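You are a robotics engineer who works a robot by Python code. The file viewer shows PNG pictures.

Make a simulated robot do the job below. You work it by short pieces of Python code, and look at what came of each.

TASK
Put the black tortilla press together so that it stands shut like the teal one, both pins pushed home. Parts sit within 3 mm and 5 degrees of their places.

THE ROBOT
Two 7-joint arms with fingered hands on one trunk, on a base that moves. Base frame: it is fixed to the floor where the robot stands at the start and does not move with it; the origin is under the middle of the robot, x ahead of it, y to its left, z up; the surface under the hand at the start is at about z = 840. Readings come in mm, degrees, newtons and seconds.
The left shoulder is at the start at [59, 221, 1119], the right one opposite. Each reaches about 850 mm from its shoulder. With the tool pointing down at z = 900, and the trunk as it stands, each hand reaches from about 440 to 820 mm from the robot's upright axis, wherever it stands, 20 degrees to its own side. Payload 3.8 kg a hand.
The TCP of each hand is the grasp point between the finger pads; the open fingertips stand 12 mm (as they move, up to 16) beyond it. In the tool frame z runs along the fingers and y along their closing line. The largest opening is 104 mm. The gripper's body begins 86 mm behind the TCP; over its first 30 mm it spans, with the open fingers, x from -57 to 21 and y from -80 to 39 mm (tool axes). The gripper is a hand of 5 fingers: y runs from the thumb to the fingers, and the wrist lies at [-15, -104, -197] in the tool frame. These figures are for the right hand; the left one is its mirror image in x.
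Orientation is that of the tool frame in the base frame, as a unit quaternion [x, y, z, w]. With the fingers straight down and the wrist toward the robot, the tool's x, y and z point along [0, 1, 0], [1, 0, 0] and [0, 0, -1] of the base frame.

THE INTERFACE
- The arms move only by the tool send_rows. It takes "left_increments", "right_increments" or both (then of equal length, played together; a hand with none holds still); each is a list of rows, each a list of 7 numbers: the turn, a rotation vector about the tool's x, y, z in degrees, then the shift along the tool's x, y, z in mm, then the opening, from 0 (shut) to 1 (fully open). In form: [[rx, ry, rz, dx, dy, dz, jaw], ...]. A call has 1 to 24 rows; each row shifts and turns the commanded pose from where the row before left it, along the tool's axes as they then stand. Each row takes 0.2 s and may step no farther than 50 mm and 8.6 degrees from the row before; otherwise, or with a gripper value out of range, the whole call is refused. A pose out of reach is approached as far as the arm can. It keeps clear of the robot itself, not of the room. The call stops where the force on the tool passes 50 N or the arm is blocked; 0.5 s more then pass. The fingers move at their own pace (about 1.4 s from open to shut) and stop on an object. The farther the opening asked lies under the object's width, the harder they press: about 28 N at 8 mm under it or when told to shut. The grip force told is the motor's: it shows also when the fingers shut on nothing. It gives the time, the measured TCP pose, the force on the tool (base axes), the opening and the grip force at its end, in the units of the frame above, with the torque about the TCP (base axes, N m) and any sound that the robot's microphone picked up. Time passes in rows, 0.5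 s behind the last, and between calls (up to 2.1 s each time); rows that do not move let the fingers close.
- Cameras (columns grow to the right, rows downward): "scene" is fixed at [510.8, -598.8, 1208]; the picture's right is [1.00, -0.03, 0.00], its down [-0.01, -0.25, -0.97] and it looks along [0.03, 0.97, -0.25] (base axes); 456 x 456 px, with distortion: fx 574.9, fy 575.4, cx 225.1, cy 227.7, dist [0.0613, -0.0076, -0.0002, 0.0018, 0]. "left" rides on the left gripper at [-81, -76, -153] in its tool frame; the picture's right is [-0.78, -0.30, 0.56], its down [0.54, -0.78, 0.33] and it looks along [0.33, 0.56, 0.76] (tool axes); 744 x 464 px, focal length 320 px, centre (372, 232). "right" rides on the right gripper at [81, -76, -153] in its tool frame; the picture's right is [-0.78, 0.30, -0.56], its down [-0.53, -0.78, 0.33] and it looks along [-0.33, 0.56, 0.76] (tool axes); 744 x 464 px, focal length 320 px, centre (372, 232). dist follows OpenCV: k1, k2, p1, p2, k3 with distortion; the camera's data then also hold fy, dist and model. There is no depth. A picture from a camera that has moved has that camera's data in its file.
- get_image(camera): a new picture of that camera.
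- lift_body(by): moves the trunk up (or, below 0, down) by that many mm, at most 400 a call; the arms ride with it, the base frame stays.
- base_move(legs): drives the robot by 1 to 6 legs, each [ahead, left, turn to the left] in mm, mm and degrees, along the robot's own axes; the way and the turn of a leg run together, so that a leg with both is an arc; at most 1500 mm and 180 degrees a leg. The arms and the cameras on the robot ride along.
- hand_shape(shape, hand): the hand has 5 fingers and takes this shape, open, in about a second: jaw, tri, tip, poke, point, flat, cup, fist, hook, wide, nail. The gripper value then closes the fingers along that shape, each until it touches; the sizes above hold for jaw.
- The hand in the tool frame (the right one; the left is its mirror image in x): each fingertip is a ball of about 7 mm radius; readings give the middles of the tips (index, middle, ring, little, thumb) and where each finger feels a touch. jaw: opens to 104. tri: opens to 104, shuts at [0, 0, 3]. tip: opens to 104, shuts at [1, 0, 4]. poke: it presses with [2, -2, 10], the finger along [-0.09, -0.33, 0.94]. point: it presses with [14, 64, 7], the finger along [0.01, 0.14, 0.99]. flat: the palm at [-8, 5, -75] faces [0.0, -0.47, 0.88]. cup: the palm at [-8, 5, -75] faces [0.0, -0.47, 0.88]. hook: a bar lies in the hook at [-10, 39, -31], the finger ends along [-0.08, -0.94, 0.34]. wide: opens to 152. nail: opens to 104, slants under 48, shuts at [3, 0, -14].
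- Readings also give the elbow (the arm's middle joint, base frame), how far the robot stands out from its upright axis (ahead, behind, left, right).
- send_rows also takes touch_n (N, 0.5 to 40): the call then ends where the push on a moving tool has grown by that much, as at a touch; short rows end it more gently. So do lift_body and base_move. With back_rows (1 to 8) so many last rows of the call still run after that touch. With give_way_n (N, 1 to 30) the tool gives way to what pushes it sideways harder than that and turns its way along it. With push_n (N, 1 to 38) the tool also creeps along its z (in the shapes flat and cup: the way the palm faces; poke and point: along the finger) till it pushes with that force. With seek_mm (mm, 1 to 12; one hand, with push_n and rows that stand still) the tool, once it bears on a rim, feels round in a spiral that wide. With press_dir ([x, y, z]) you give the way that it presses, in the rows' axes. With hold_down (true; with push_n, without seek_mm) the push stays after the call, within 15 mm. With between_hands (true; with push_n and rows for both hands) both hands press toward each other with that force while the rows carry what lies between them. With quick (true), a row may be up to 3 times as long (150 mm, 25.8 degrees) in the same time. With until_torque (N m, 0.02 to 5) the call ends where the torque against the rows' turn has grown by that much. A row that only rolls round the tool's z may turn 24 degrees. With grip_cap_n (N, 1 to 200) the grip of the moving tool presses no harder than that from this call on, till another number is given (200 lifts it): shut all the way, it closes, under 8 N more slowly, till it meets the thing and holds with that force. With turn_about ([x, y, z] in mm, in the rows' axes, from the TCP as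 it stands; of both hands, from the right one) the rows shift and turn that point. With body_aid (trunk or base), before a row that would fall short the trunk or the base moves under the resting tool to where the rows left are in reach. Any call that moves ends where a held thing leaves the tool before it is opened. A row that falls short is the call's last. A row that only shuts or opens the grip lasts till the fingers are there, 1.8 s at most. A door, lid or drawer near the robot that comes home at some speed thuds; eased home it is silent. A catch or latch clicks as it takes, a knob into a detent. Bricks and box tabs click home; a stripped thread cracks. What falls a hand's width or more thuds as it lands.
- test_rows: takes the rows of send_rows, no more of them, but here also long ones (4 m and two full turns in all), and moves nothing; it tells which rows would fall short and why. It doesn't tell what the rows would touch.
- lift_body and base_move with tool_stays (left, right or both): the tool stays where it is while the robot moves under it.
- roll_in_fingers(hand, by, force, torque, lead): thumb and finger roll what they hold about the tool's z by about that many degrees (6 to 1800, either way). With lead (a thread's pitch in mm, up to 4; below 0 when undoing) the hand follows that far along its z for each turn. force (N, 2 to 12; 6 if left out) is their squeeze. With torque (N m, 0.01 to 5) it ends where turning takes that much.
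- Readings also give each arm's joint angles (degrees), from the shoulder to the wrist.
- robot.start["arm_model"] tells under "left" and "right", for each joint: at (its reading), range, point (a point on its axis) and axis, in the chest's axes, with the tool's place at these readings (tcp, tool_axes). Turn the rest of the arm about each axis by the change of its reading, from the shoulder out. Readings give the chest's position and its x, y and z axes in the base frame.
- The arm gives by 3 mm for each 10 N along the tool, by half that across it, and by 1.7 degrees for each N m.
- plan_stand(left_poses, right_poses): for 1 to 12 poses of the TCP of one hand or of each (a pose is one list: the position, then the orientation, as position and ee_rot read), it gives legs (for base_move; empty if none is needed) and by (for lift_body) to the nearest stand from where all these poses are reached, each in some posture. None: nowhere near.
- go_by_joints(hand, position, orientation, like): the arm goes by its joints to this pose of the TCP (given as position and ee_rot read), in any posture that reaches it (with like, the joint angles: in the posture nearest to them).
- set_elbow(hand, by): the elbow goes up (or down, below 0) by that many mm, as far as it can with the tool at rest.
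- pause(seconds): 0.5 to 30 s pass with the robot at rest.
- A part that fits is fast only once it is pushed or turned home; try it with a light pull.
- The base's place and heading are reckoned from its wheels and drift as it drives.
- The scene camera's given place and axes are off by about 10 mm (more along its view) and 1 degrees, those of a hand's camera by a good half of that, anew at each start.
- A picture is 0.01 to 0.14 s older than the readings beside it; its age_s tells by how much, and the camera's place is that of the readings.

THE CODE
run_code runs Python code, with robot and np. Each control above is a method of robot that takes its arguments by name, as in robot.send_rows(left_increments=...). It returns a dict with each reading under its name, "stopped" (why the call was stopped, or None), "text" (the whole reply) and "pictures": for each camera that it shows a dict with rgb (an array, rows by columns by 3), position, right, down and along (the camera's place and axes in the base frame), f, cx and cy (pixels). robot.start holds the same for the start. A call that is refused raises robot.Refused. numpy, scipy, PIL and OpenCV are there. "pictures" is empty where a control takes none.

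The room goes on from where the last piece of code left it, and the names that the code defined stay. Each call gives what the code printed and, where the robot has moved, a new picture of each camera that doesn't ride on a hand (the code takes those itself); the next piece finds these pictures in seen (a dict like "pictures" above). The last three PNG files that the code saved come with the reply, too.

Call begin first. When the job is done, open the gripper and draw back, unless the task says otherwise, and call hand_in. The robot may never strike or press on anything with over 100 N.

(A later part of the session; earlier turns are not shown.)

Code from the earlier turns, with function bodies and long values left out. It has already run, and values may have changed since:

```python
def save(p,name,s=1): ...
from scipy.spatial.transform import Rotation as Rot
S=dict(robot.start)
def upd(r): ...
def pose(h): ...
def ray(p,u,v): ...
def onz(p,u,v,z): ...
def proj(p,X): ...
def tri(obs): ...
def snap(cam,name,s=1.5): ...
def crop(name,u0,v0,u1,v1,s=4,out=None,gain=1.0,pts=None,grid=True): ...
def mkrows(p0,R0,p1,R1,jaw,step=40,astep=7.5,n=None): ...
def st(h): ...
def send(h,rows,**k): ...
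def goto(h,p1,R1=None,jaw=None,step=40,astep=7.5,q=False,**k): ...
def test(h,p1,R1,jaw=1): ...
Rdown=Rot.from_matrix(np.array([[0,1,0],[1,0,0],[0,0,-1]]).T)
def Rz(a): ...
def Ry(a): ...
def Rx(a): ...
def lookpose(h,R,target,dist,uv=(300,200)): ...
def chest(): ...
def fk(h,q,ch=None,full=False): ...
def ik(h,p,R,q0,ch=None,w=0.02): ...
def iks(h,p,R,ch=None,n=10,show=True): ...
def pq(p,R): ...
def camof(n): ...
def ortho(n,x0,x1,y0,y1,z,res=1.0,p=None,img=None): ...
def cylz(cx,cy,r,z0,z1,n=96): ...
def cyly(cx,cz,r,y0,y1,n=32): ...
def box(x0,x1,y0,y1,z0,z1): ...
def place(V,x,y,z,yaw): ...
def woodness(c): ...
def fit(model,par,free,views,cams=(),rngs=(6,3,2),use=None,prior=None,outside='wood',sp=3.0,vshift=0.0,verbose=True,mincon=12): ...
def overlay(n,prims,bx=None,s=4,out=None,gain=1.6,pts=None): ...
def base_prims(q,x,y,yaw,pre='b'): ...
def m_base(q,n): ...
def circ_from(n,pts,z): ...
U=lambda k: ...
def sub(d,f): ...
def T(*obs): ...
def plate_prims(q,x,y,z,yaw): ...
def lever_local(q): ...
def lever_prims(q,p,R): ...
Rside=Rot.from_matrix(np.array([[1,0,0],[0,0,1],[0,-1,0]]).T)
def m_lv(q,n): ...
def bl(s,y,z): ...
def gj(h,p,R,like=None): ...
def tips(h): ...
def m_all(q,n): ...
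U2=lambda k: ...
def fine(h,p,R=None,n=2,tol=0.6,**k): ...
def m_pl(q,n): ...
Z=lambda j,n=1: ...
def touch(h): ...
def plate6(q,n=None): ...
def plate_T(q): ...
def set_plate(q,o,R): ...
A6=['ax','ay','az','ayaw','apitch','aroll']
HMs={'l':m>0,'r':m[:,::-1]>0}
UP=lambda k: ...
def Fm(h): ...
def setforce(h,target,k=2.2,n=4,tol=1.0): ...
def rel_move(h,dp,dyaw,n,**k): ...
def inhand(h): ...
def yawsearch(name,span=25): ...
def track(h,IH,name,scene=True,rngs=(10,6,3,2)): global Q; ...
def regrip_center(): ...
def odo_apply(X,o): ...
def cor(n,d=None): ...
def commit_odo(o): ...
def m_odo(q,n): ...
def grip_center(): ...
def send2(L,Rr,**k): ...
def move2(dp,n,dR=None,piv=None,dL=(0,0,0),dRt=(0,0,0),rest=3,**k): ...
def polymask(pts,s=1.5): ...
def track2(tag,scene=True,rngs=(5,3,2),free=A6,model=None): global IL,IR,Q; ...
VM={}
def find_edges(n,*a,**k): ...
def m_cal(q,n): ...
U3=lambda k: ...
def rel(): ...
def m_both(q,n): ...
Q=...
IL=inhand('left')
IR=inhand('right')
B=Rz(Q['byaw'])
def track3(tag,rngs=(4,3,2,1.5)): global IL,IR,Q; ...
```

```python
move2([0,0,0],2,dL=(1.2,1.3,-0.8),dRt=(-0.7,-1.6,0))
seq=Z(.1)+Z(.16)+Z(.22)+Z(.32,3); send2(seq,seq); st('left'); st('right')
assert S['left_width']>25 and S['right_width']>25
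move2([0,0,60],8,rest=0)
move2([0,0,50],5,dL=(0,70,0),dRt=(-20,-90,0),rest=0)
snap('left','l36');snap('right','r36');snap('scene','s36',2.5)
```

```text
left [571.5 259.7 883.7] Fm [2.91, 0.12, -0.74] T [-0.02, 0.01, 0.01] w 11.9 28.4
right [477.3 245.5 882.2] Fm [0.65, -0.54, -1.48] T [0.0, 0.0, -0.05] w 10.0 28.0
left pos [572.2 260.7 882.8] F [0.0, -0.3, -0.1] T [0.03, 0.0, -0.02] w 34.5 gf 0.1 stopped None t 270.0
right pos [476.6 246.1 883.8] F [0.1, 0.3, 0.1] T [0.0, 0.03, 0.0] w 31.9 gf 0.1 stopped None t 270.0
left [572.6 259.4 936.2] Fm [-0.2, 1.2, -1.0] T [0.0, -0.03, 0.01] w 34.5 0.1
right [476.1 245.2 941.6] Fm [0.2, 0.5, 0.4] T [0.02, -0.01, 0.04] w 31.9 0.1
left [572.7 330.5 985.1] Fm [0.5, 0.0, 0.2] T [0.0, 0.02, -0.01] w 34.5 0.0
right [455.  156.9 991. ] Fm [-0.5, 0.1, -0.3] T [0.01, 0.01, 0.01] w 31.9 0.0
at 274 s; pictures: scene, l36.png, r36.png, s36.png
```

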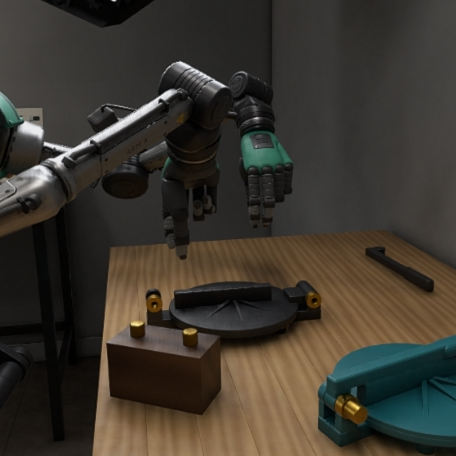

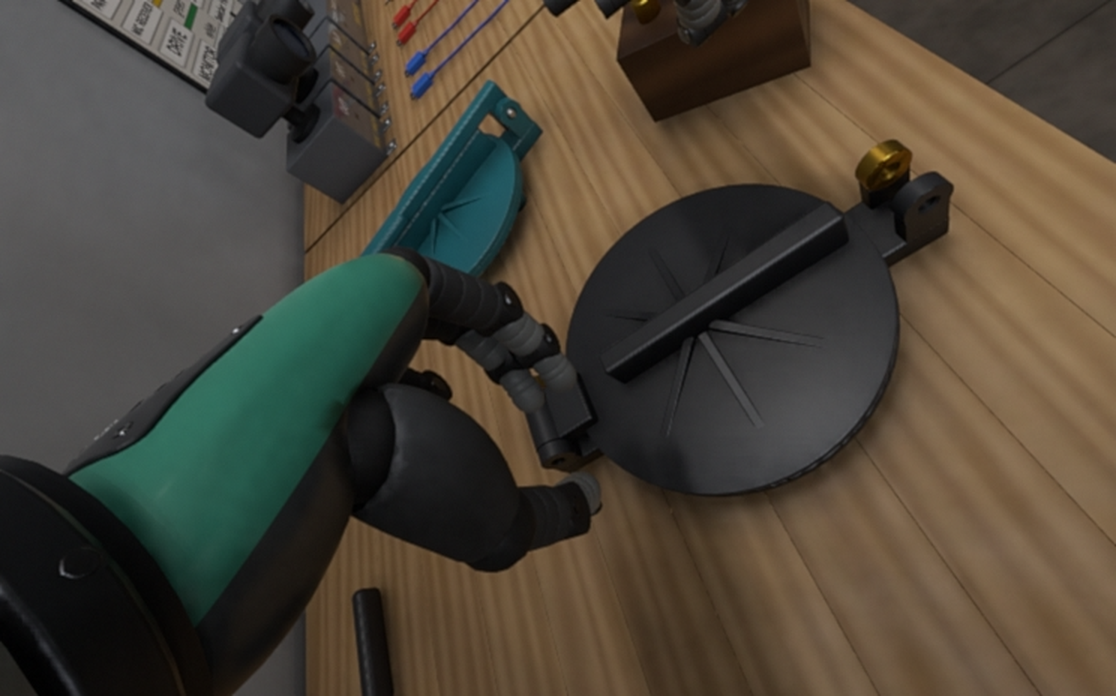

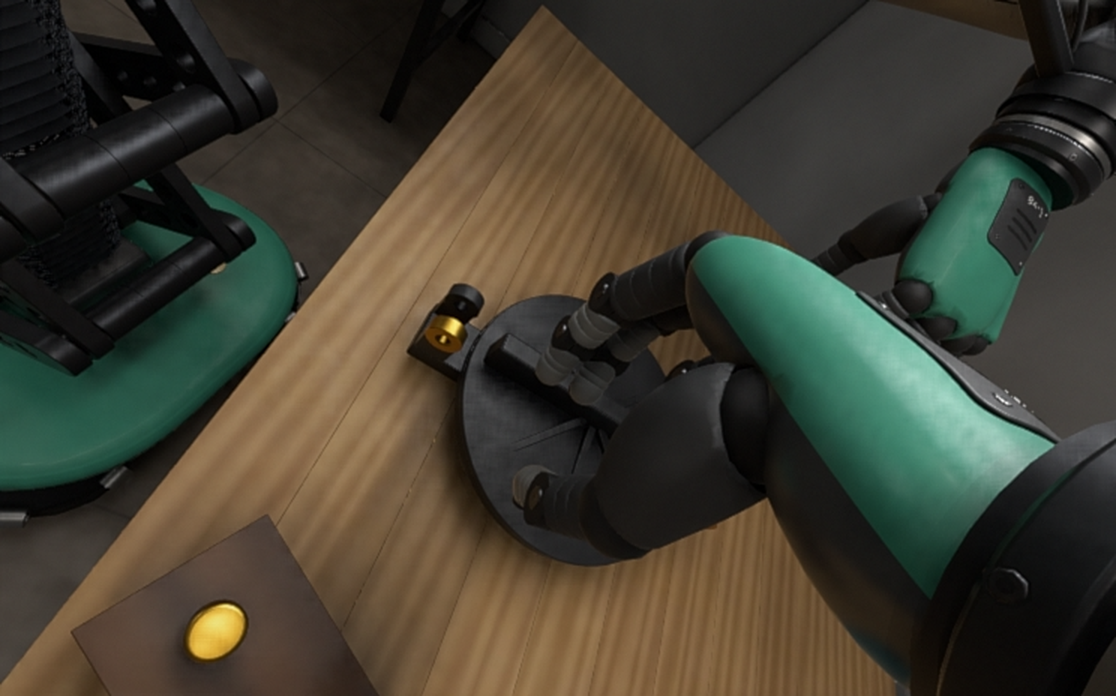

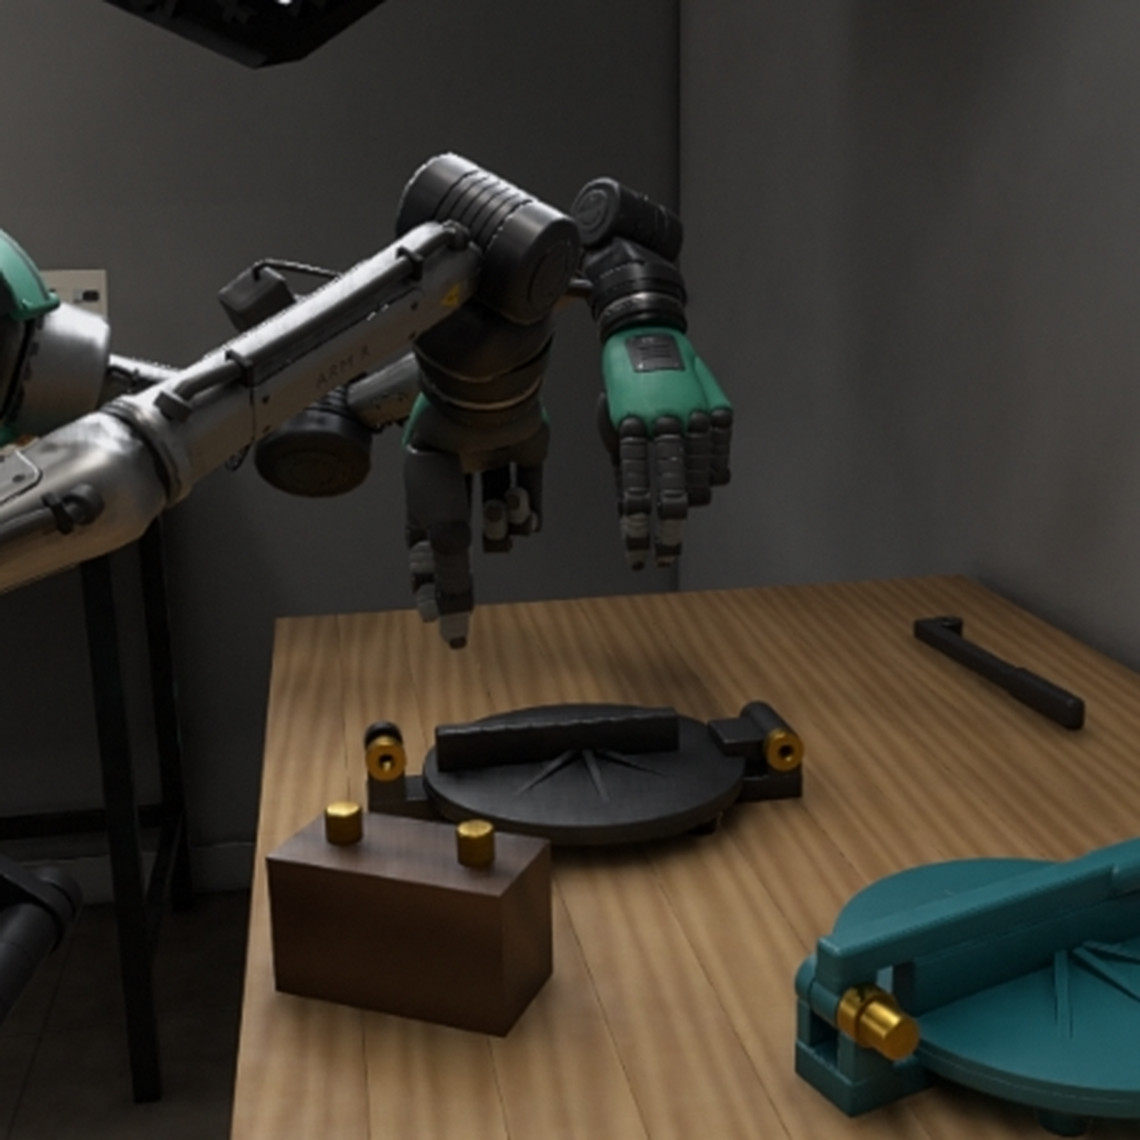

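```python
for nm,pts in (('knee',[('r13',240/1.5,185/1.5),('r36',245/1.5,93/1.5),('r31',140/1.5,45/1.5)]),): print(nm,T(*pts))
print(Q['vx'],Q['vy'],Q['vyaw'])
Rv0=Rz(Q['vyaw'])*Rside; ov0=np.array([Q['vx'],Q['vy'],849.])
com=np.array([103,0,19.]); pg=ov0+Rv0.apply(com); print(pg)
c,C=chest()
Rv1=Rz(Q['byaw'])*Ry(-15)
ov1=bl(-122,0,876); pf=ov1+Rv1.apply(com); print(pf)
for beta in (0,20):
    Rg=Rz(Q['vyaw']+90)*Rx(-beta)*Rdown; G=Rv0.inv()*Rg
    for st_ in ([120,200],[90,280]):
        ch=(np.array([20.5+st_[0],st_[1],1126]),C); o=iks('left',pg,Rg,ch,n=8,show=False); print('pick',beta,st_,[(x[0].round().tolist(),round(x[1])) for x in o[:3]])
    for st_ in ([0,280],[0,150],[0,0]):
        ch=(np.array([20.5+st_[0],st_[1],1126]),C); o=iks('left',pf,Rv1*G,ch,n=10,show=False); print('place',beta,st_,[(x[0].round().tolist(),round(x[1]),x[2].round().tolist()) for x in o[:3]])
```

```text
knee (array([133.3, 398.3, 706.2]), [0.9, 1.8, 2.0])
847.6174856002713 561.39337675614 -78.1455478391166
[850.2 456.7 849. ]
[501.  250.8 921. ]
pick 0 [120, 200] [([73.0, 27.0, -49.0, 58.0, 35.0, -67.0, 34.0], 48), ([97.0, 33.0, -99.0, 58.0, -113.0, 52.0, -132.0], 40), ([64.0, 13.0, -17.0, 58.0, 11.0, -73.0, 19.0], 36)]
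pick 0 [90, 280] [([97.0, 16.0, -99.0, 40.0, -111.0, 52.0, -133.0], 38), ([84.0, 14.0, -63.0, 40.0, 40.0, -61.0, 39.0], 37), ([73.0, 2.0, -19.0, 40.0, 4.0, -67.0, 24.0], 25)]
place 0 [0, 280] [([62.0, 49.0, -64.0, 113.0, -98.0, 43.0, -38.0], 31, [235.0, 703.0, 999.0]), ([44.0, 38.0, -42.0, 113.0, -107.0, 58.0, -42.0], 31, [210.0, 667.0, 931.0]), ([102.0, 50.0, -109.0, 113.0, 101.0, -20.0, 141.0], 31, [267.0, 708.0, 1115.0])]
place 0 [0, 150] [([57.0, 68.0, -58.0, 113.0, -71.0, 43.0, -65.0], 31, [165.0, 633.0, 1039.0]), ([41.0, 62.0, -39.0, 113.0, -79.0, 51.0, -62.0], 31, [157.0, 621.0, 1000.0]), ([37.0, 59.0, -33.0, 113.0, 98.0, -54.0, 118.0], 31, [154.0, 614.0, 984.0])]
place 0 [0, 0] [([46.0, 81.0, -47.0, 100.0, -47.0, 56.0, -94.0], 44, [114.0, 506.0, 1075.0]), ([32.0, 77.0, -30.0, 100.0, -52.0, 58.0, -91.0], 44, [111.0, 503.0, 1056.0]), ([19.0, 45.0, 7.0, 100.0, 95.0, -86.0, 101.0], 29, [117.0, 429.0, 920.0])]
pick 20 [120, 200] [([63.0, 26.0, -27.0, 60.0, 42.0, -62.0, 25.0], 49), ([59.0, 13.0, -2.0, 60.0, 23.0, -69.0, 14.0], 36), ([90.0, 41.0, -88.0, 60.0, -101.0, 41.0, -140.0], 32)]
pick 20 [90, 280] [([73.0, 19.0, -43.0, 49.0, 44.0, -56.0, 34.0], 42), ([92.0, 27.0, -91.0, 49.0, -102.0, 41.0, -135.0], 37), ([67.0, 9.0, -17.0, 49.0, 24.0, -62.0, 24.0], 32)]
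place 20 [0, 280] [([102.0, 50.0, -113.0, 124.0, 21.0, -24.0, -130.0], 20, [268.0, 707.0, 1113.0]), ([15.0, 6.0, -19.0, 124.0, 35.0, -72.0, 139.0], 20, [111.0, 524.0, 831.0]), ([40.0, 42.0, -48.0, 124.0, -137.0, 47.0, -7.0], 20, [191.0, 680.0, 928.0])]
place 20 [0, 150] [([50.0, 73.0, -58.0, 126.0, -104.0, 25.0, -24.0], 18, [139.0, 644.0, 1046.0]), ([33.0, 68.0, -39.0, 126.0, -105.0, 31.0, -27.0], 18, [127.0, 636.0, 1012.0]), ([16.0, 53.0, -17.0, 126.0, -110.0, 47.0, -35.0], 18, [105.0, 598.0, 939.0])]
place 20 [0, 0] [([37.0, 92.0, -48.0, 115.0, -35.0, 27.0, -91.0], 29, [80.0, 514.0, 1119.0]), ([-8.0, 67.0, 11.0, 115.0, -71.0, 46.0, -68.0], 29, [51.0, 492.0, 1005.0]), ([8.0, 27.0, 21.0, 115.0, 78.0, -83.0, 114.0], 29, [76.0, 362.0, 862.0])]
at 274 s; pictures: none, as the robot has not moved
```

```python
goto('right',[430,20,1060],Rz(70)*Rdown,jaw=0.6,q=True)
goto('left',[600,480,1020],Rz(Q['vyaw']+90)*Rdown,jaw=0.6,q=True); st('left'); print(S['left_elbow'],S['right_elbow'],S['left_joint angles'])
r=upd(robot.base_move(legs=[[0,-60,0],[115,0,0]])); print(r['stopped'],S['robot x, y, heading']); st('left')
Rg=Rz(Q['vyaw']+90)*Rdown
goto('left',[780,500,960],Rg); snap('left','l40')
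goto('left',[845,456,920],Rg,jaw=0.4); snap('left','l41'); print(S['left_joint angles'])
```

```text
left pos [ 601.2  480.3 1021.7] F [-0.6, 0.2, 0.0] T [-0.01, 0.01, 0.02] w 59.9 gf 0.2 stopped None t 277.9
[290.5, 659.9, 1036.9] [150.9, -223.0, 1113.9] [76.8, 36.7, -41.6, 98.8, 41.1, -102.4, 47.0]
None [113.1, 218.8, 0.5]
left pos [ 713.5  422.8 1021.4] F [0.1, 0.2, 0.4] T [-0.01, -0.01, 0.0] w 59.9 gf 0.1 stopped None t 280.7
left pos [779.2 499.  960.3] F [-0.1, -0.4, 0.3] T [0.0, -0.04, 0.01] w 59.8 gf 0.1 stopped None t 281.8
   err [-0.8 -1.   0.3] ang 0.1
left pos [845.1 455.2 921.1] F [0.1, 0.2, 0.5] T [0.05, 0.0, 0.01] w 39.1 gf 0.0 stopped None t 282.9
   err [ 0.1 -0.8  1.1] ang 0.3
[79.0, 24.0, -45.6, 59.3, 33.9, -76.4, 32.5]
at 283 s; pictures: scene, l40.png, l41.png
```

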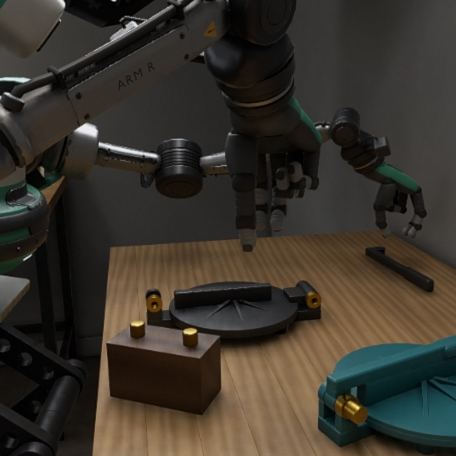

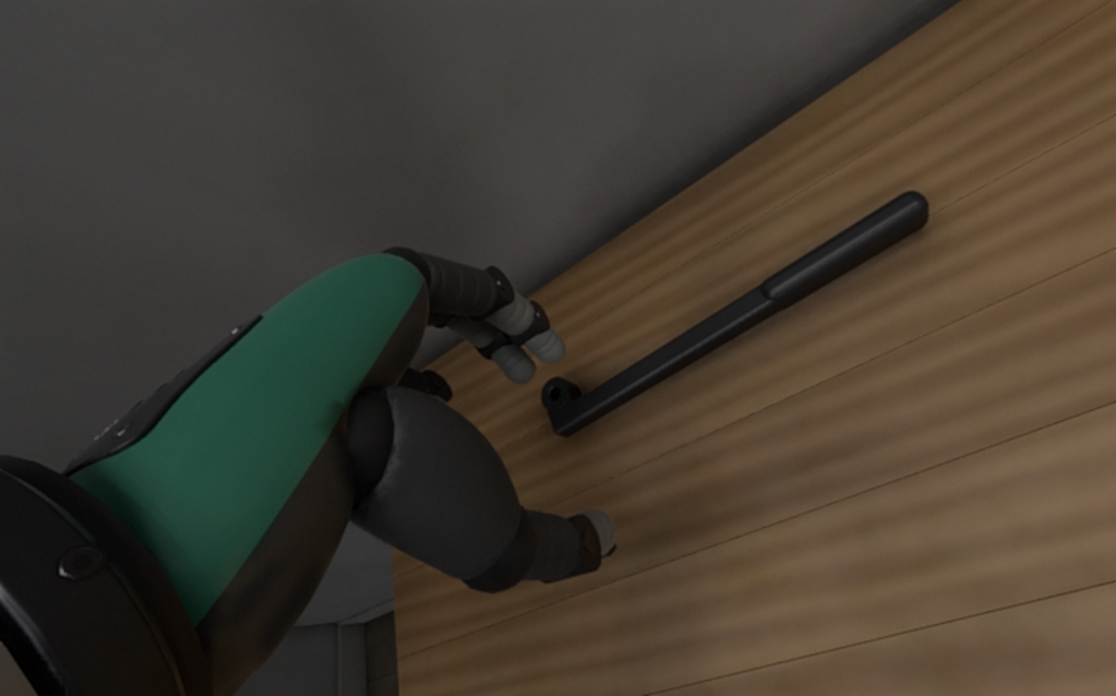

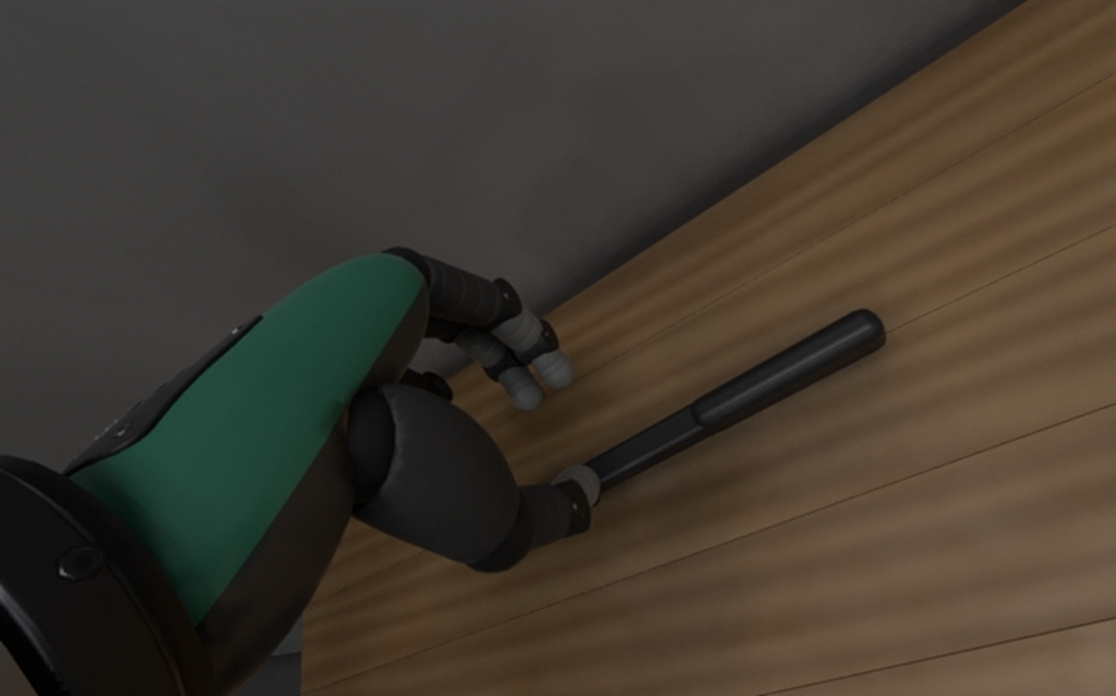

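```python
_sp=np.array([[np.cos(a)*np.cos(b),np.cos(a)*np.sin(b),np.sin(a)] for a in np.radians([0,30,60]) for b in np.radians([0,30,60,90])]+[[0,0,1]])
def rbox(x0,x1,y0,y1,z0,z1,r):
    out=[]
    for sx,x in((-1,x0+r),(1,x1-r)):
        for sy,y in((-1,y0+r),(1,y1-r)):
            for sz,z in((-1,z0+r),(1,z1-r)): out.append(np.array([x,y,z])+r*_sp*[sx,sy,sz])
    return np.vstack(out)
def lever_local(q):
    return {'vlug':cyly(0,0,q['vr'],-q['vw'],q['vw']),'vneck':box(-q['vr']+.5,q['vr']-.5,-q['vw'],q['vw'],0,q['v0']+2),
            'vbar':rbox(-q['vr']+.5,q['vh0']+5,-q['vw'],q['vw'],q['v0'],q['v1'],1.5),'vhand':rbox(q['vh0'],q['vh1'],-q['vhw'],q['vhw'],q['vh2'],q['vh3'],q['vhr'])}
def m_lv(q,n):
    if n in('l40','l41'): return lever_prims(q,[q['wx'],q['wy'],q['vz']],Rz(q['wyaw'])*Ry(q['vp'])*Rside)
    return lever_prims(q,[q['vx0'],q['vy0'],q['vz']],Rz(q['vyaw0'])*Ry(q['vp'])*Rside)
Q.update(vx0=849.6,vy0=558.8,vyaw0=-78.2,wx=Q['vx'],wy=Q['vy'],wyaw=-78.1,vz=848,vp=-1.1,vr=11,vw=8,v0=12,v1=26,vh0=143,vh1=225,vhw=11,vh2=12,vh3=27,vhr=5)
for n in('l40','l41','l10','l11','l21'): VM[n]=HMs['l']
SHAD=0.5
Q=fit(m_lv,Q,['wx','wy','wyaw'],['l40','l41'],rngs=(10,6,3),sp=1.5)
Q=fit(m_lv,Q,['wx','wy','wyaw','vx0','vy0','vyaw0','vr','vw','v0','v1','vh0','vh1','vhw','vh2','vh3','vhr'],['l40','l41','l1','l2','l3','l8','l9','l10','r5','r6','r7','r8'],rngs=(3,2,1.5),sp=1.5,vshift=0.3,prior={k:1.5 for k in('vr','vw','v0','v1','vhw','vh2','vh3','vhr')})
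overlay('l40',m_lv(Q,'l40'),out='a.png',s=4,gain=2);overlay('l41',m_lv(Q,'l41'),out='b.png',s=4,gain=2);overlay('l9',m_lv(Q,'l9'),out='c.png',s=5,gain=2)
```

```text
{'l40': (355, 0.67), 'l41': (298, 0.51)}
{'wx': 848.48, 'wy': 562.47, 'wyaw': -79.15}
{'l40': (355, 0.05), 'l41': (298, 0.08), 'l1': (246, 0.12), 'l2': (306, 0.11), 'l3': (266, 0.15), 'l8': (255, 0.08), 'l9': (140, 0.12), 'l10': (158, 0.14), 'r5': (185, 0.14), 'r6': (153, 0.2), 'r7': (179, 0.16), 'r8': (170, 0.11)}
{'wx': 848.86, 'wy': 563.67, 'wyaw': -79.15, 'vx0': 851.01, 'vy0': 559.33, 'vyaw0': -79.2, 'vr': 11.24, 'vw': 7.39, 'v0': 13.46, 'v1': 27.32, 'vh0': 142.07, 'vh1': 226.57, 'vhw': 11.69, 'vh2': 13.03, 'vh3': 27.81, 'vhr': 5.96}
{'l40': [0.1, -1.4], 'l41': [-0.6, 0.1], 'l1': [0.2, 0.4], 'l2': [-0.4, 0.3], 'l3': [-0.8, -0.2], 'l8': [0.0, 0.5], 'l9': [0.8, -0.3], 'l10': [-0.4, -0.2], 'r5': [0.8, -0.1], 'r6': [0.0, 0.3], 'r7': [-0.3, -1.3], 'r8': [-0.2, -0.0]}
at 283 s; pictures: a.png, b.png, c.png
```

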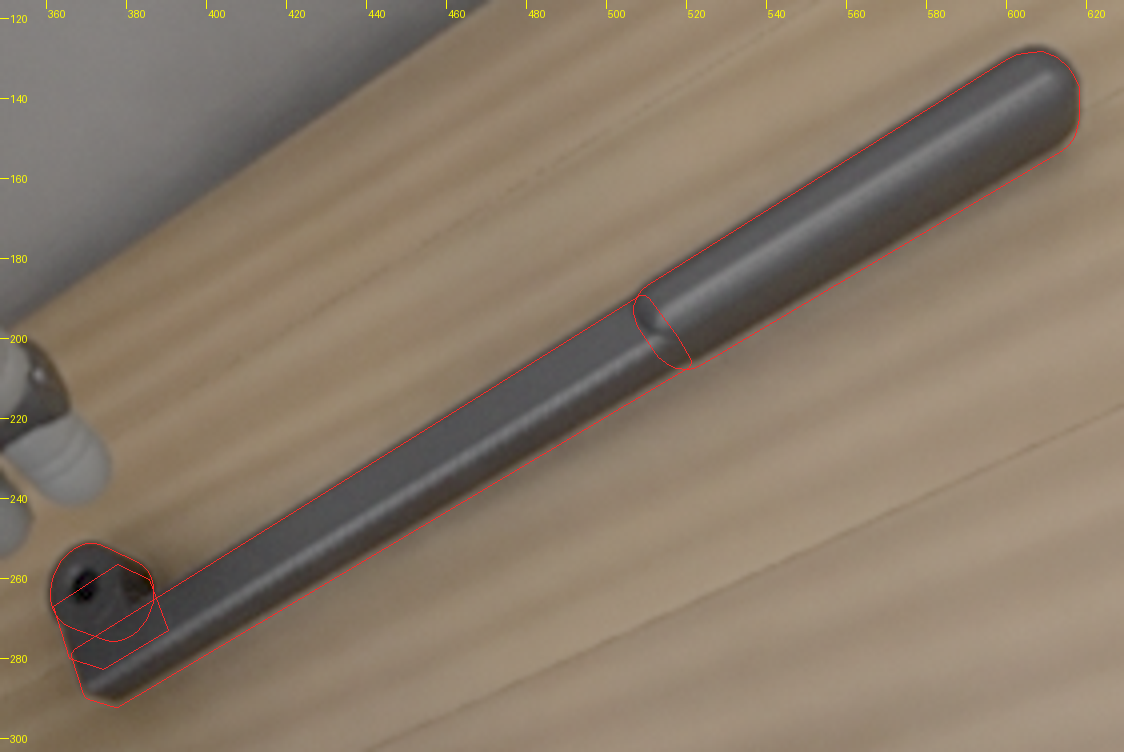

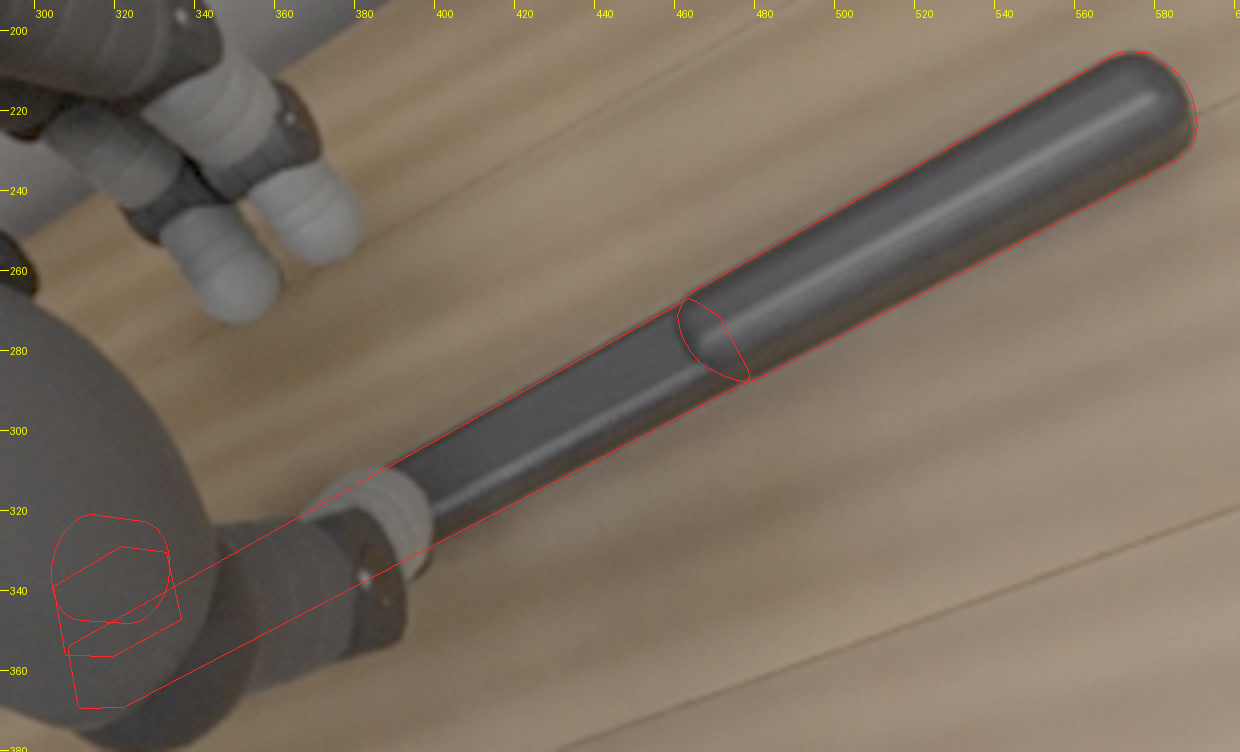

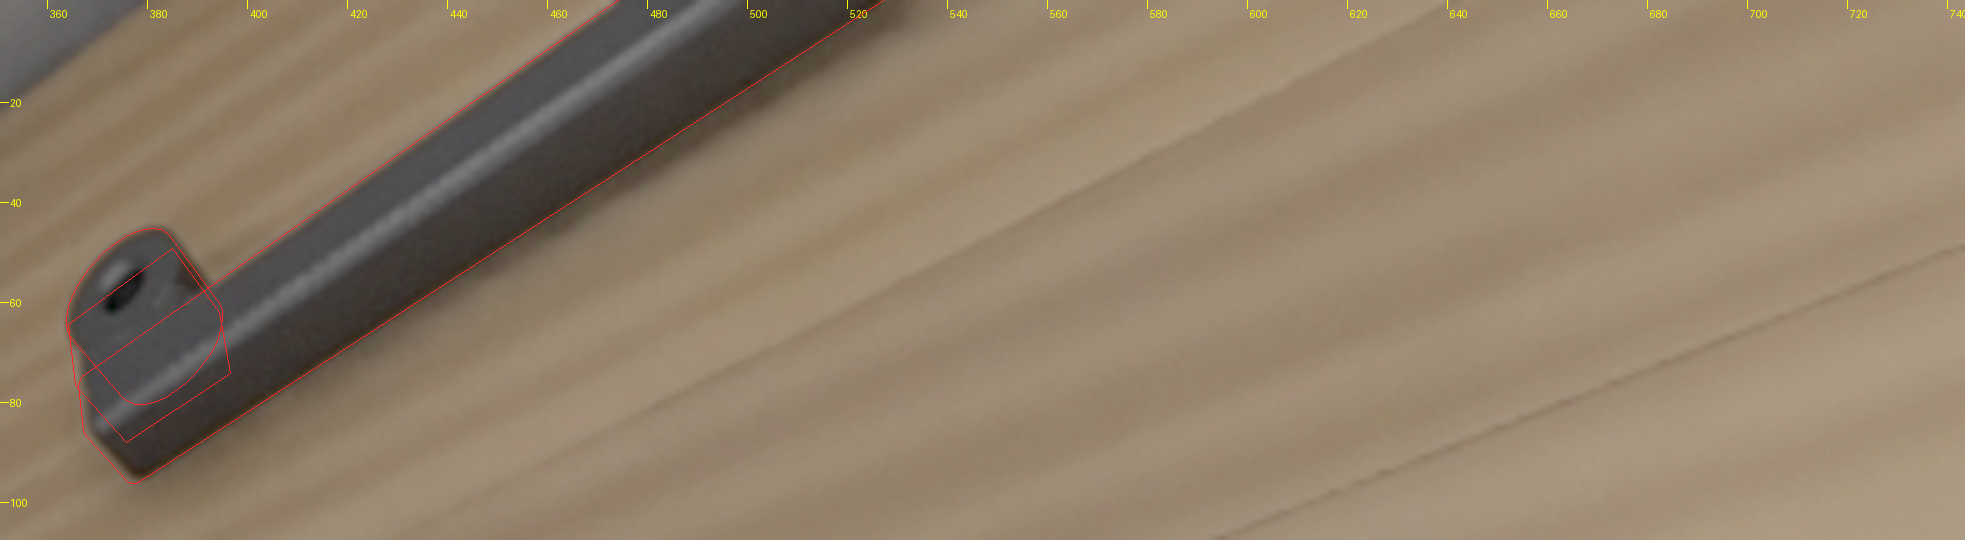

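```python
Rv0=Rz(Q['wyaw'])*Ry(Q['vp'])*Rside; ov0=np.array([Q['wx'],Q['wy'],848.])
pg=ov0+Rv0.apply([107,0,20.4]); pg[2]=852.5; Rg=Rz(Q['wyaw']+90)*Rdown; print(pg)
goto('left',pg+[0,0,22],Rg,jaw=0.36,step=15,q=True); fine('left',pg+[0,0,20],Rg,n=2)
goto('left',pg,Rg,step=4,touch_n=2.5); fine('left',pg,Rg,n=1,touch_n=2.5,tol=1.0)
assert pose('left')[0][2]<854.5
send('left',Z(.28)+Z(.2)+Z(.14)); send('left',Z(.08)+Z(0.03,3)); st('left'); touch('left')
assert S['left_width']>9
p,R=pose('left'); goto('left',p+[0,0,15],step=3); print(Fm('left'),S['left_torque']); touch('left')
snap('left','l42'); snap('scene','s42',0); crop('s42',340,190,456,310,7,out='a.png',gain=1.6)
```

```text
[849.  454.8 852.5]
left pos [848.1 456.9 873.4] F [0.5, -0.7, 0.2] T [0.02, 0.0, 0.02] w 37.3 gf 0.1 stopped None t 285.2
   err [-0.9  2.1  0.9] ang 0.32
left pos [850.8 454.1 852.7] F [-0.8, -0.7, 0.9] T [0.01, -0.02, -0.02] w 37.3 gf 0.0 stopped None t 286.9
   err [ 1.8 -0.7  0.2] ang 0.2
left pos [848.5 455.2 852.1] F [0.9, 0.7, 0.4] T [0.0, -0.02, -0.04] w 37.3 gf 0.0 stopped None t 287.7
   err [-0.5  0.4 -0.4] ang 0.34
left pos [848.1 456.6 851.7] F [0.5, 1.8, 1.5] T [0.02, -0.03, -0.02] w 15.3 gf 27.9 stopped None t 290.0
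left tips [[-8.0, 14.6, 3.9], [6.5, 13.6, 3.5], [24.8, -3.7, -65.6], [37.5, -4.7, -70.6], [-1.9, -10.3, 1.3]] touch [[-7.7, 9.2, 3.3], [6.9, 9.9, 3.0], None, None, [-2.3, -5.2, 0.8]]
left pos [848.6 456.1 865.8] F [0.1, -0.4, -4.4] T [-0.01, 0.03, -0.03] w 14.7 gf 27.9 stopped None t 291.4
   err [ 0.5 -0.5 -0.9] ang 0.1
[-0.1  0.4 -4.8] [0.03, 0.01, 0.0]
left tips [[-8.2, 15.5, 4.4], [9.4, 13.5, 2.3], [24.8, -3.7, -65.6], [37.5, -4.7, -70.6], [-4.0, -9.6, 0.5]] touch [[-8.4, 10.8, 2.6], [9.0, 8.7, 3.5], None, None, [-2.6, -5.0, 0.3]]
at 292 s; pictures: scene, l42.png, a.png
```

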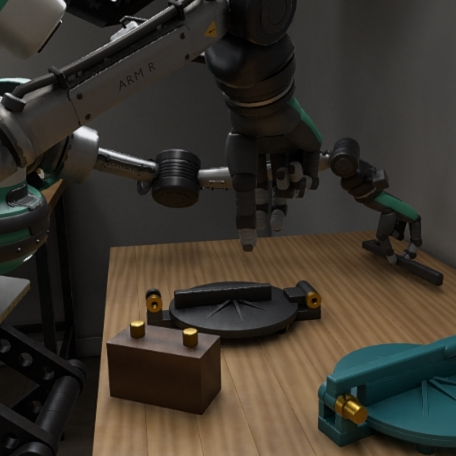

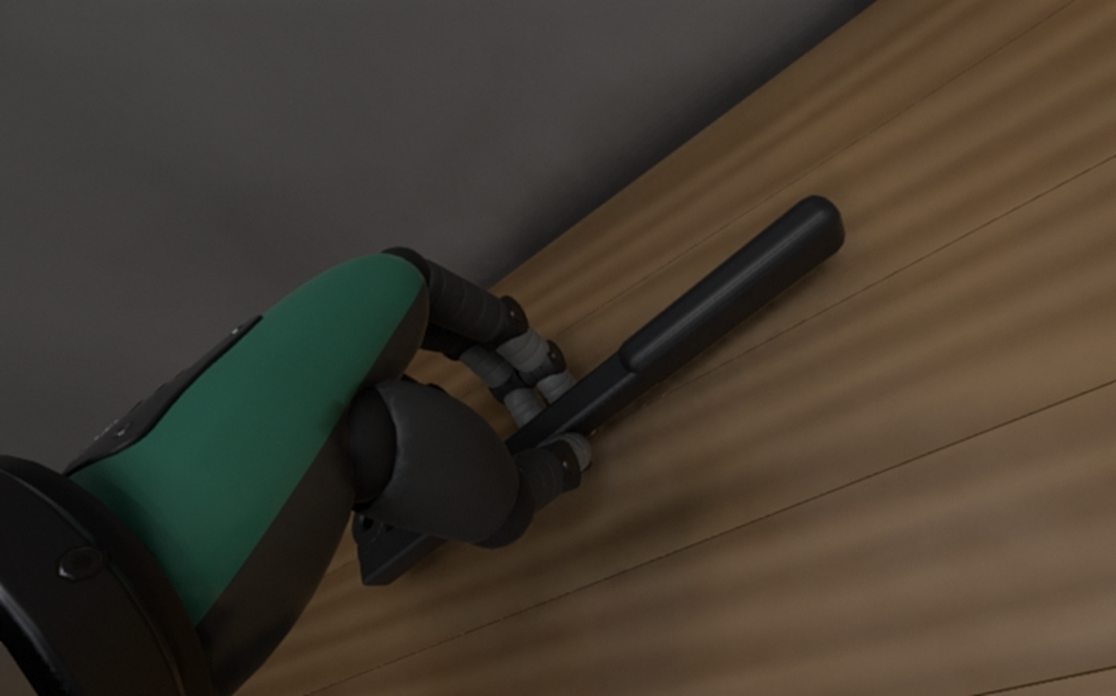

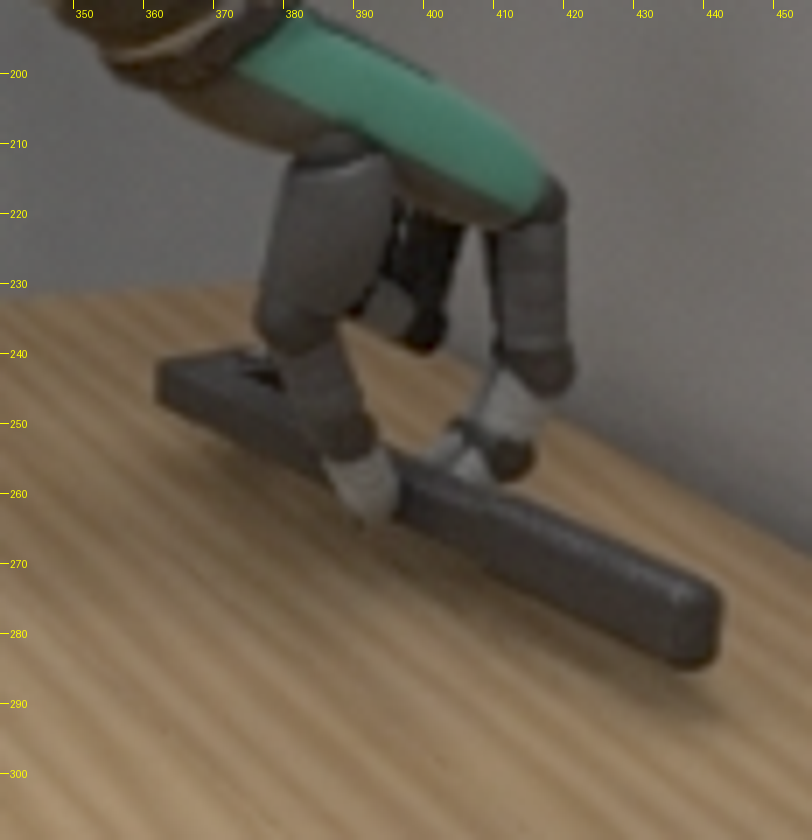

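```python
LV={'o':ov0+[0,0,14],'R':Rv0}
def lv_T(q):
    R=Rot.from_rotvec([q['lrx'],q['lry'],q['lrz']],degrees=True)*LV['R']; c0=np.array([107,0,20.4])
    return LV['o']+LV['R'].apply(c0)+[q['ldx'],q['ldy'],q['ldz']]-R.apply(c0),R
def m_l6(q,n=None): return lever_prims(q,*lv_T(q))
L6=['ldx','ldy','ldz','lrx','lry','lrz']
def lv_commit():
    o,R=lv_T(Q); LV['o'],LV['R']=o,R; Q.update({k:0. for k in L6})
Q.update({k:0. for k in L6}); Q['lrz']=7; Q['ldx']=2; lv_commit()
VM['l42']=HMs['l']; SHAD=0
Q=fit(m_l6,Q,L6,['l42'],rngs=(10,6,3,2),sp=1.5,prior={'lrx':3,'lry':3,'lrz':5,'ldx':3,'ldy':3,'ldz':3}); lv_commit()
def lv_inhand(h):
    p,R=pose(h); G=(R.inv().apply(LV['o']-p),R.inv()*LV['R'])
    print('tcp in lever',LV['R'].inv().apply(p-LV['o']),'axes in tool',np.round(G[1].as_matrix().T,2).tolist()); return G
def lv_from(h,G):
    p,R=pose(h); LV['o'],LV['R']=p+R.apply(G[0]),R*G[1]
GL=lv_inhand('left'); overlay('l42',m_l6(Q),out='a.png',s=3,gain=2)
p,R=pose('left'); goto('left',p+[-60,0,150],step=15)
r=upd(robot.base_move(legs=[[-115,0,-0.5],[0,-60,0]])); print(r['stopped'],S['robot x, y, heading']); st('left'); st('right'); touch('left'); print(S['left_joint angles'])
```

```text
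{'l42': (318, 0.07)}
{'ldx': 3.65, 'ldy': -0.43, 'ldz': -0.37, 'lrx': 1.22, 'lry': 0.84, 'lrz': -0.66}
tcp in lever [103.5   2.1  25.5] axes in tool [[-0.99, 0.11, 0.0], [-0.0, 0.01, -1.0], [-0.11, -0.99, -0.01]]
left pos [ 789.4  454.3 1016.1] F [0.2, -0.4, -5.0] T [0.03, 0.07, 0.03] w 14.4 gf 28.4 stopped None t 294.8
   err [ 0.7 -1.9  0.3] ang 0.0
None [-4.6, 160.3, -0.1]
left pos [ 674.7  389.3 1015.9] F [0.7, -0.1, -5.2] T [-0.03, 0.02, 0.02] w 13.3 gf 28.2 stopped None t 297.2
right pos [ 427.8 -103.2 1061.7] F [-0.1, -0.1, -0.2] T [0.01, 0.01, -0.01] w 61.1 gf 0.1 stopped None t 297.2
left tips [[-7.0, 13.9, 2.5], [8.0, 13.6, 2.8], [24.8, -3.7, -65.6], [37.5, -4.7, -70.6], [1.8, -10.4, 1.1]] touch [[-7.1, 8.8, 4.0], [7.8, 10.3, 3.2], None, None, [-0.2, -5.7, 1.4]]
[82.0, 31.4, -42.6, 77.7, 39.0, -92.0, 35.4]
at 297 s; pictures: scene, a.png
```

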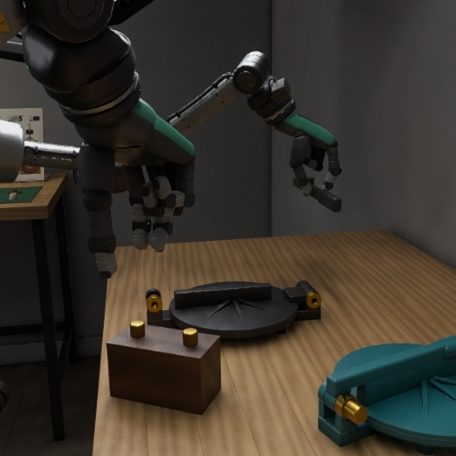

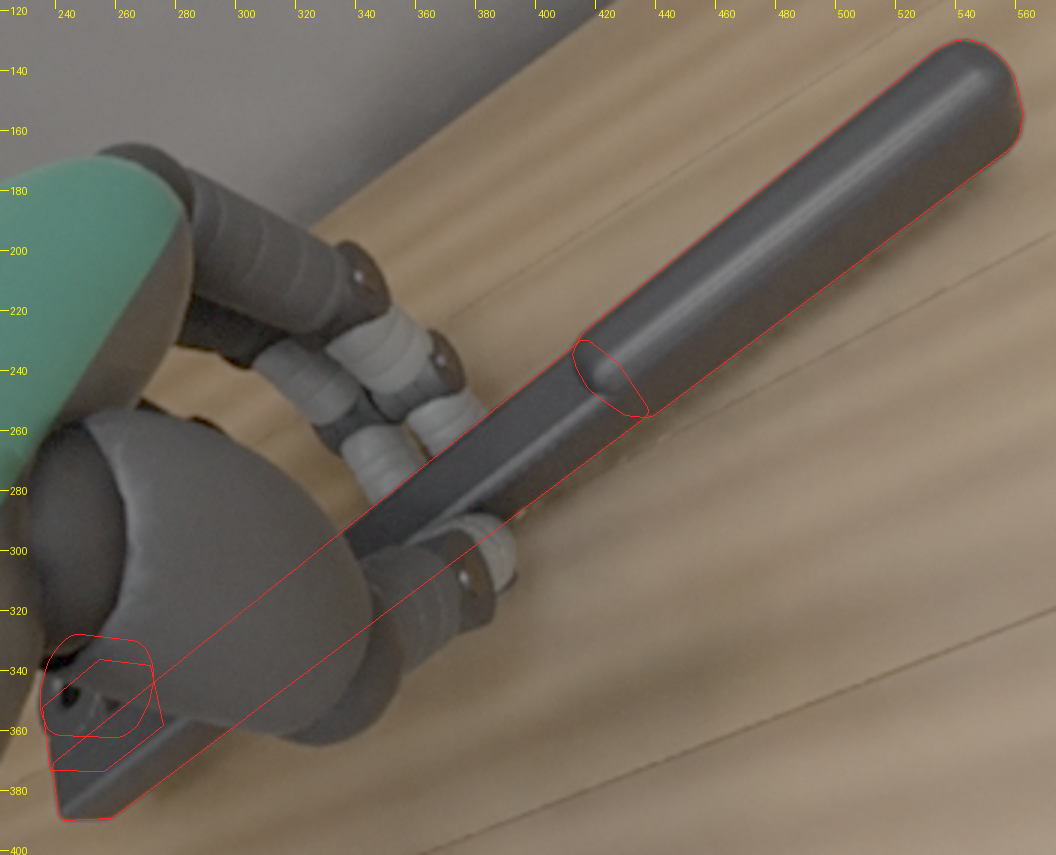

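```python
snap('left','l43',0); VM['l43']=HMs['l']; lv_from('left',GL); overlay('l43',m_l6(Q),bx=(200,60,700,420),out='a.png',s=2.2,gain=2)
Rv1=Rz(8)*Ry(-15); Rf=Rv1*(Rv0.inv()*Rg)
print(Rf.as_matrix().round(2))
test('left',[520,380,1020],Rf,0.03)
c,C=chest()
# simulate continuous IK along the slerp
def simpath(h,p1,R1,q0=None,p0=None,R0=None,n=8):
    if p0 is None: p0,R0=pose(h)
    q=np.array(q0 if q0 is not None else S[h+'_joint angles']); dv=(R0.inv()*R1).as_rotvec()
    for i in range(1,n+1):
        t=i/n; q,e,m=ik(h,p0+(np.array(p1)-p0)*t,R0*Rot.from_rotvec(dv*t),q,w=0.003); print('  ',q.round(),'e %.1f m %.0f'%(e,m),fk(h,q,None,True)[2][3].round())
    return q
q=simpath('left',[520,380,1020],Rf)
```

```text
[[-1.   0.3  0.1]
 [-0.1  0.  -1. ]
 [-0.3 -1.  -0. ]]
every row is in reach
left fingertips at the last pose, as now bent (base frame): [[530.0, 377.0, 1010.0], [516.0, 376.0, 1005.0], [487.0, 442.0, 1018.0], [474.0, 445.0, 1016.0], [516.0, 378.0, 1030.0]]
   [ 89.  38. -54.  77.  57. -91.  48.] e 0.0 m 24 [ 301.  542. 1085.]
   [ 91.  42. -56.  77.  68. -91.  58.] e 0.0 m 24 [ 290.  558. 1092.]
   [ 91.  47. -58.  78.  79. -90.  67.] e 0.0 m 25 [ 275.  576. 1096.]
   [ 88.  51. -56.  81.  88. -89.  75.] e 0.0 m 26 [ 259.  593. 1088.]
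   [ 83.  56. -53.  84.  97. -86.  84.] e 0.0 m 29 [ 237.  610. 1079.]
   [ 75.  61. -47.  89. 104. -83.  92.] e 0.0 m 32 [ 211.  625. 1064.]
   [ 65.  67. -41.  95. 113. -77. 100.] e 0.0 m 38 [ 179.  641. 1056.]
   [ 48.  71. -27. 101. 120. -70. 107.] e 0.0 m 43 [ 144.  652. 1045.]
at 297 s; pictures: scene, a.png
```

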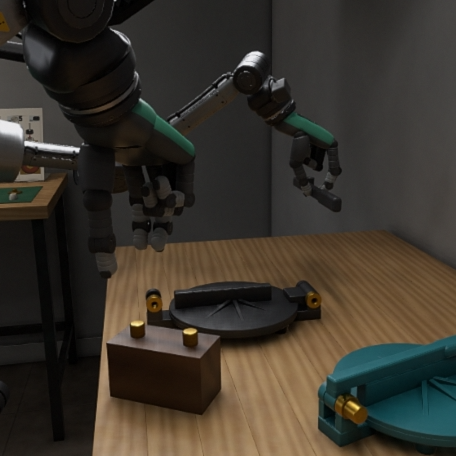

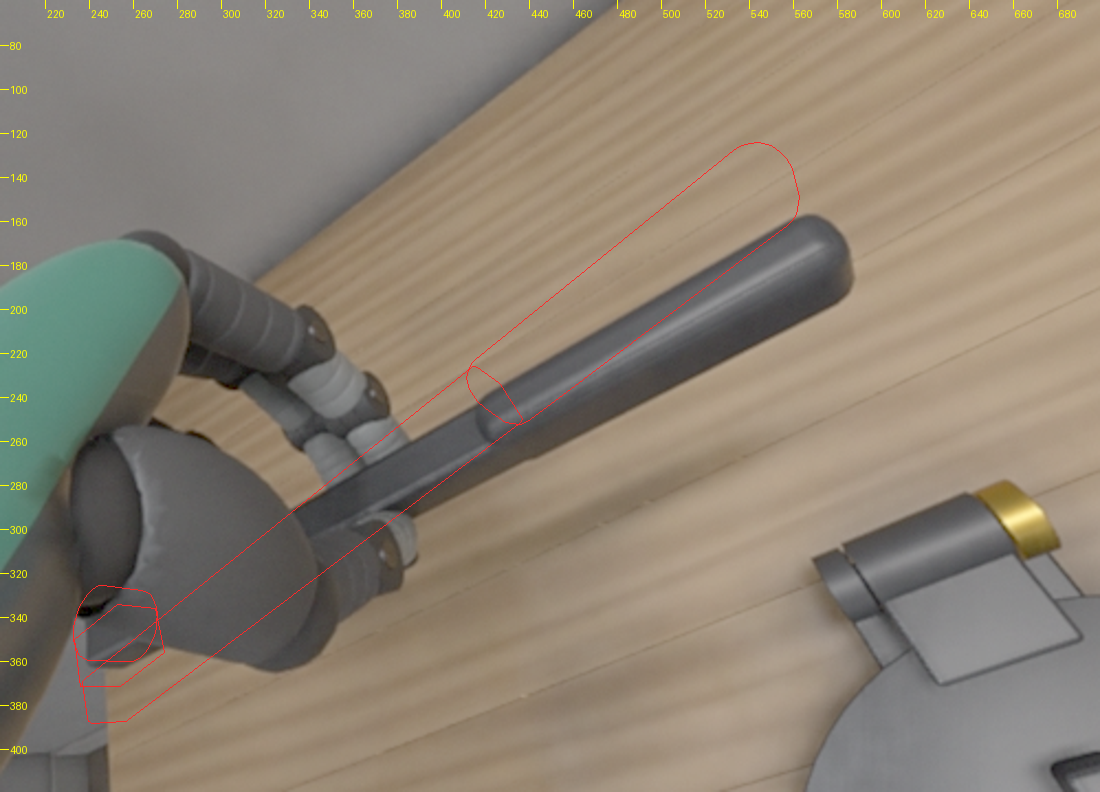

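```python
Q['lrz']=-10.5;Q['ldx']=-3; lv_commit()
Q=fit(m_l6,Q,L6,['l43'],rngs=(10,6,3,2),sp=1.5,prior={'lrx':3,'lry':3,'lrz':5,'ldx':3,'ldy':3,'ldz':3}); lv_commit(); GL=lv_inhand('left')
overlay('l43',m_l6(Q),bx=(200,120,620,420),out='a.png',s=2.6,gain=2)
print(LV['R'].inv().apply(tips('left')-LV['o']))
```

```text
{'l43': (321, 0.04)}
{'ldx': 0.47, 'ldy': 2.3, 'ldz': -2.19, 'lrx': -1.08, 'lry': 0.86, 'lrz': 0.5}
tcp in lever [107.    4.2  23.9] axes in tool [[-1.0, -0.06, -0.01], [0.01, 0.03, -1.0], [0.06, -1.0, -0.03]]
[[113.1   2.    9.5]
 [ 98.2   1.9  10.8]
 [ 83.4  70.   30.9]
 [ 70.8  75.1  32.8]
 [105.9   2.9  34.4]]
at 297 s; pictures: a.png
```

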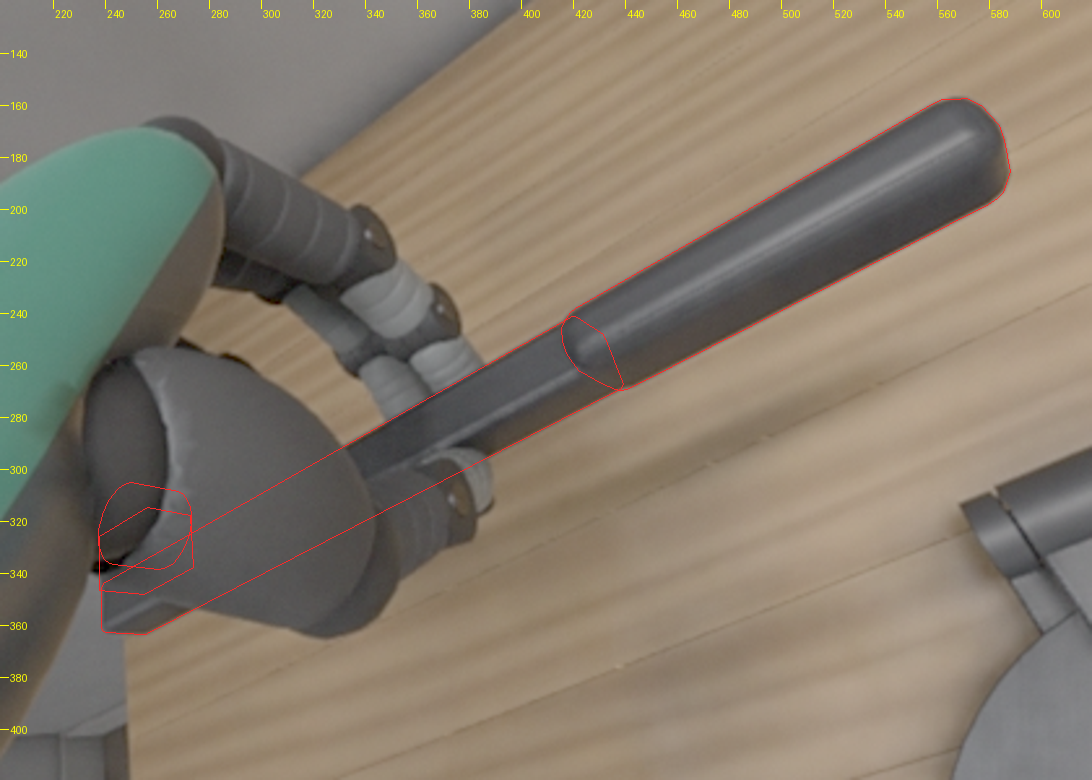

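```python
Rf=Rz(8)*Ry(-12)*(Rv0.inv()*Rg)
goto('left',[540,390,990],Rf,astep=4,step=15); touch('left'); print(S['left_joint angles'],S['left_elbow'])
snap('left','l44'); snap('scene','s44',2.5)
```

```text
left pos [539.2 388.6 990.9] F [-0.2, 0.4, -5.5] T [0.04, -0.01, -0.02] w 13.3 gf 27.8 stopped None t 304.4
   err [-0.8 -1.4  0.9] ang 0.0
left tips [[-9.4, 15.1, 4.2], [10.0, 13.8, 3.4], [24.8, -3.7, -65.6], [37.5, -4.7, -70.6], [-1.7, -8.9, 0.5]] touch [[-8.9, 11.5, 3.4], [9.5, 9.2, 3.5], None, None, [-2.0, -4.0, 2.0]]
[38.8, 40.5, 1.4, 93.8, 91.9, -96.4, 110.9] [193.6, 570.7, 935.2]
at 304 s; pictures: scene, l44.png, s44.png
```

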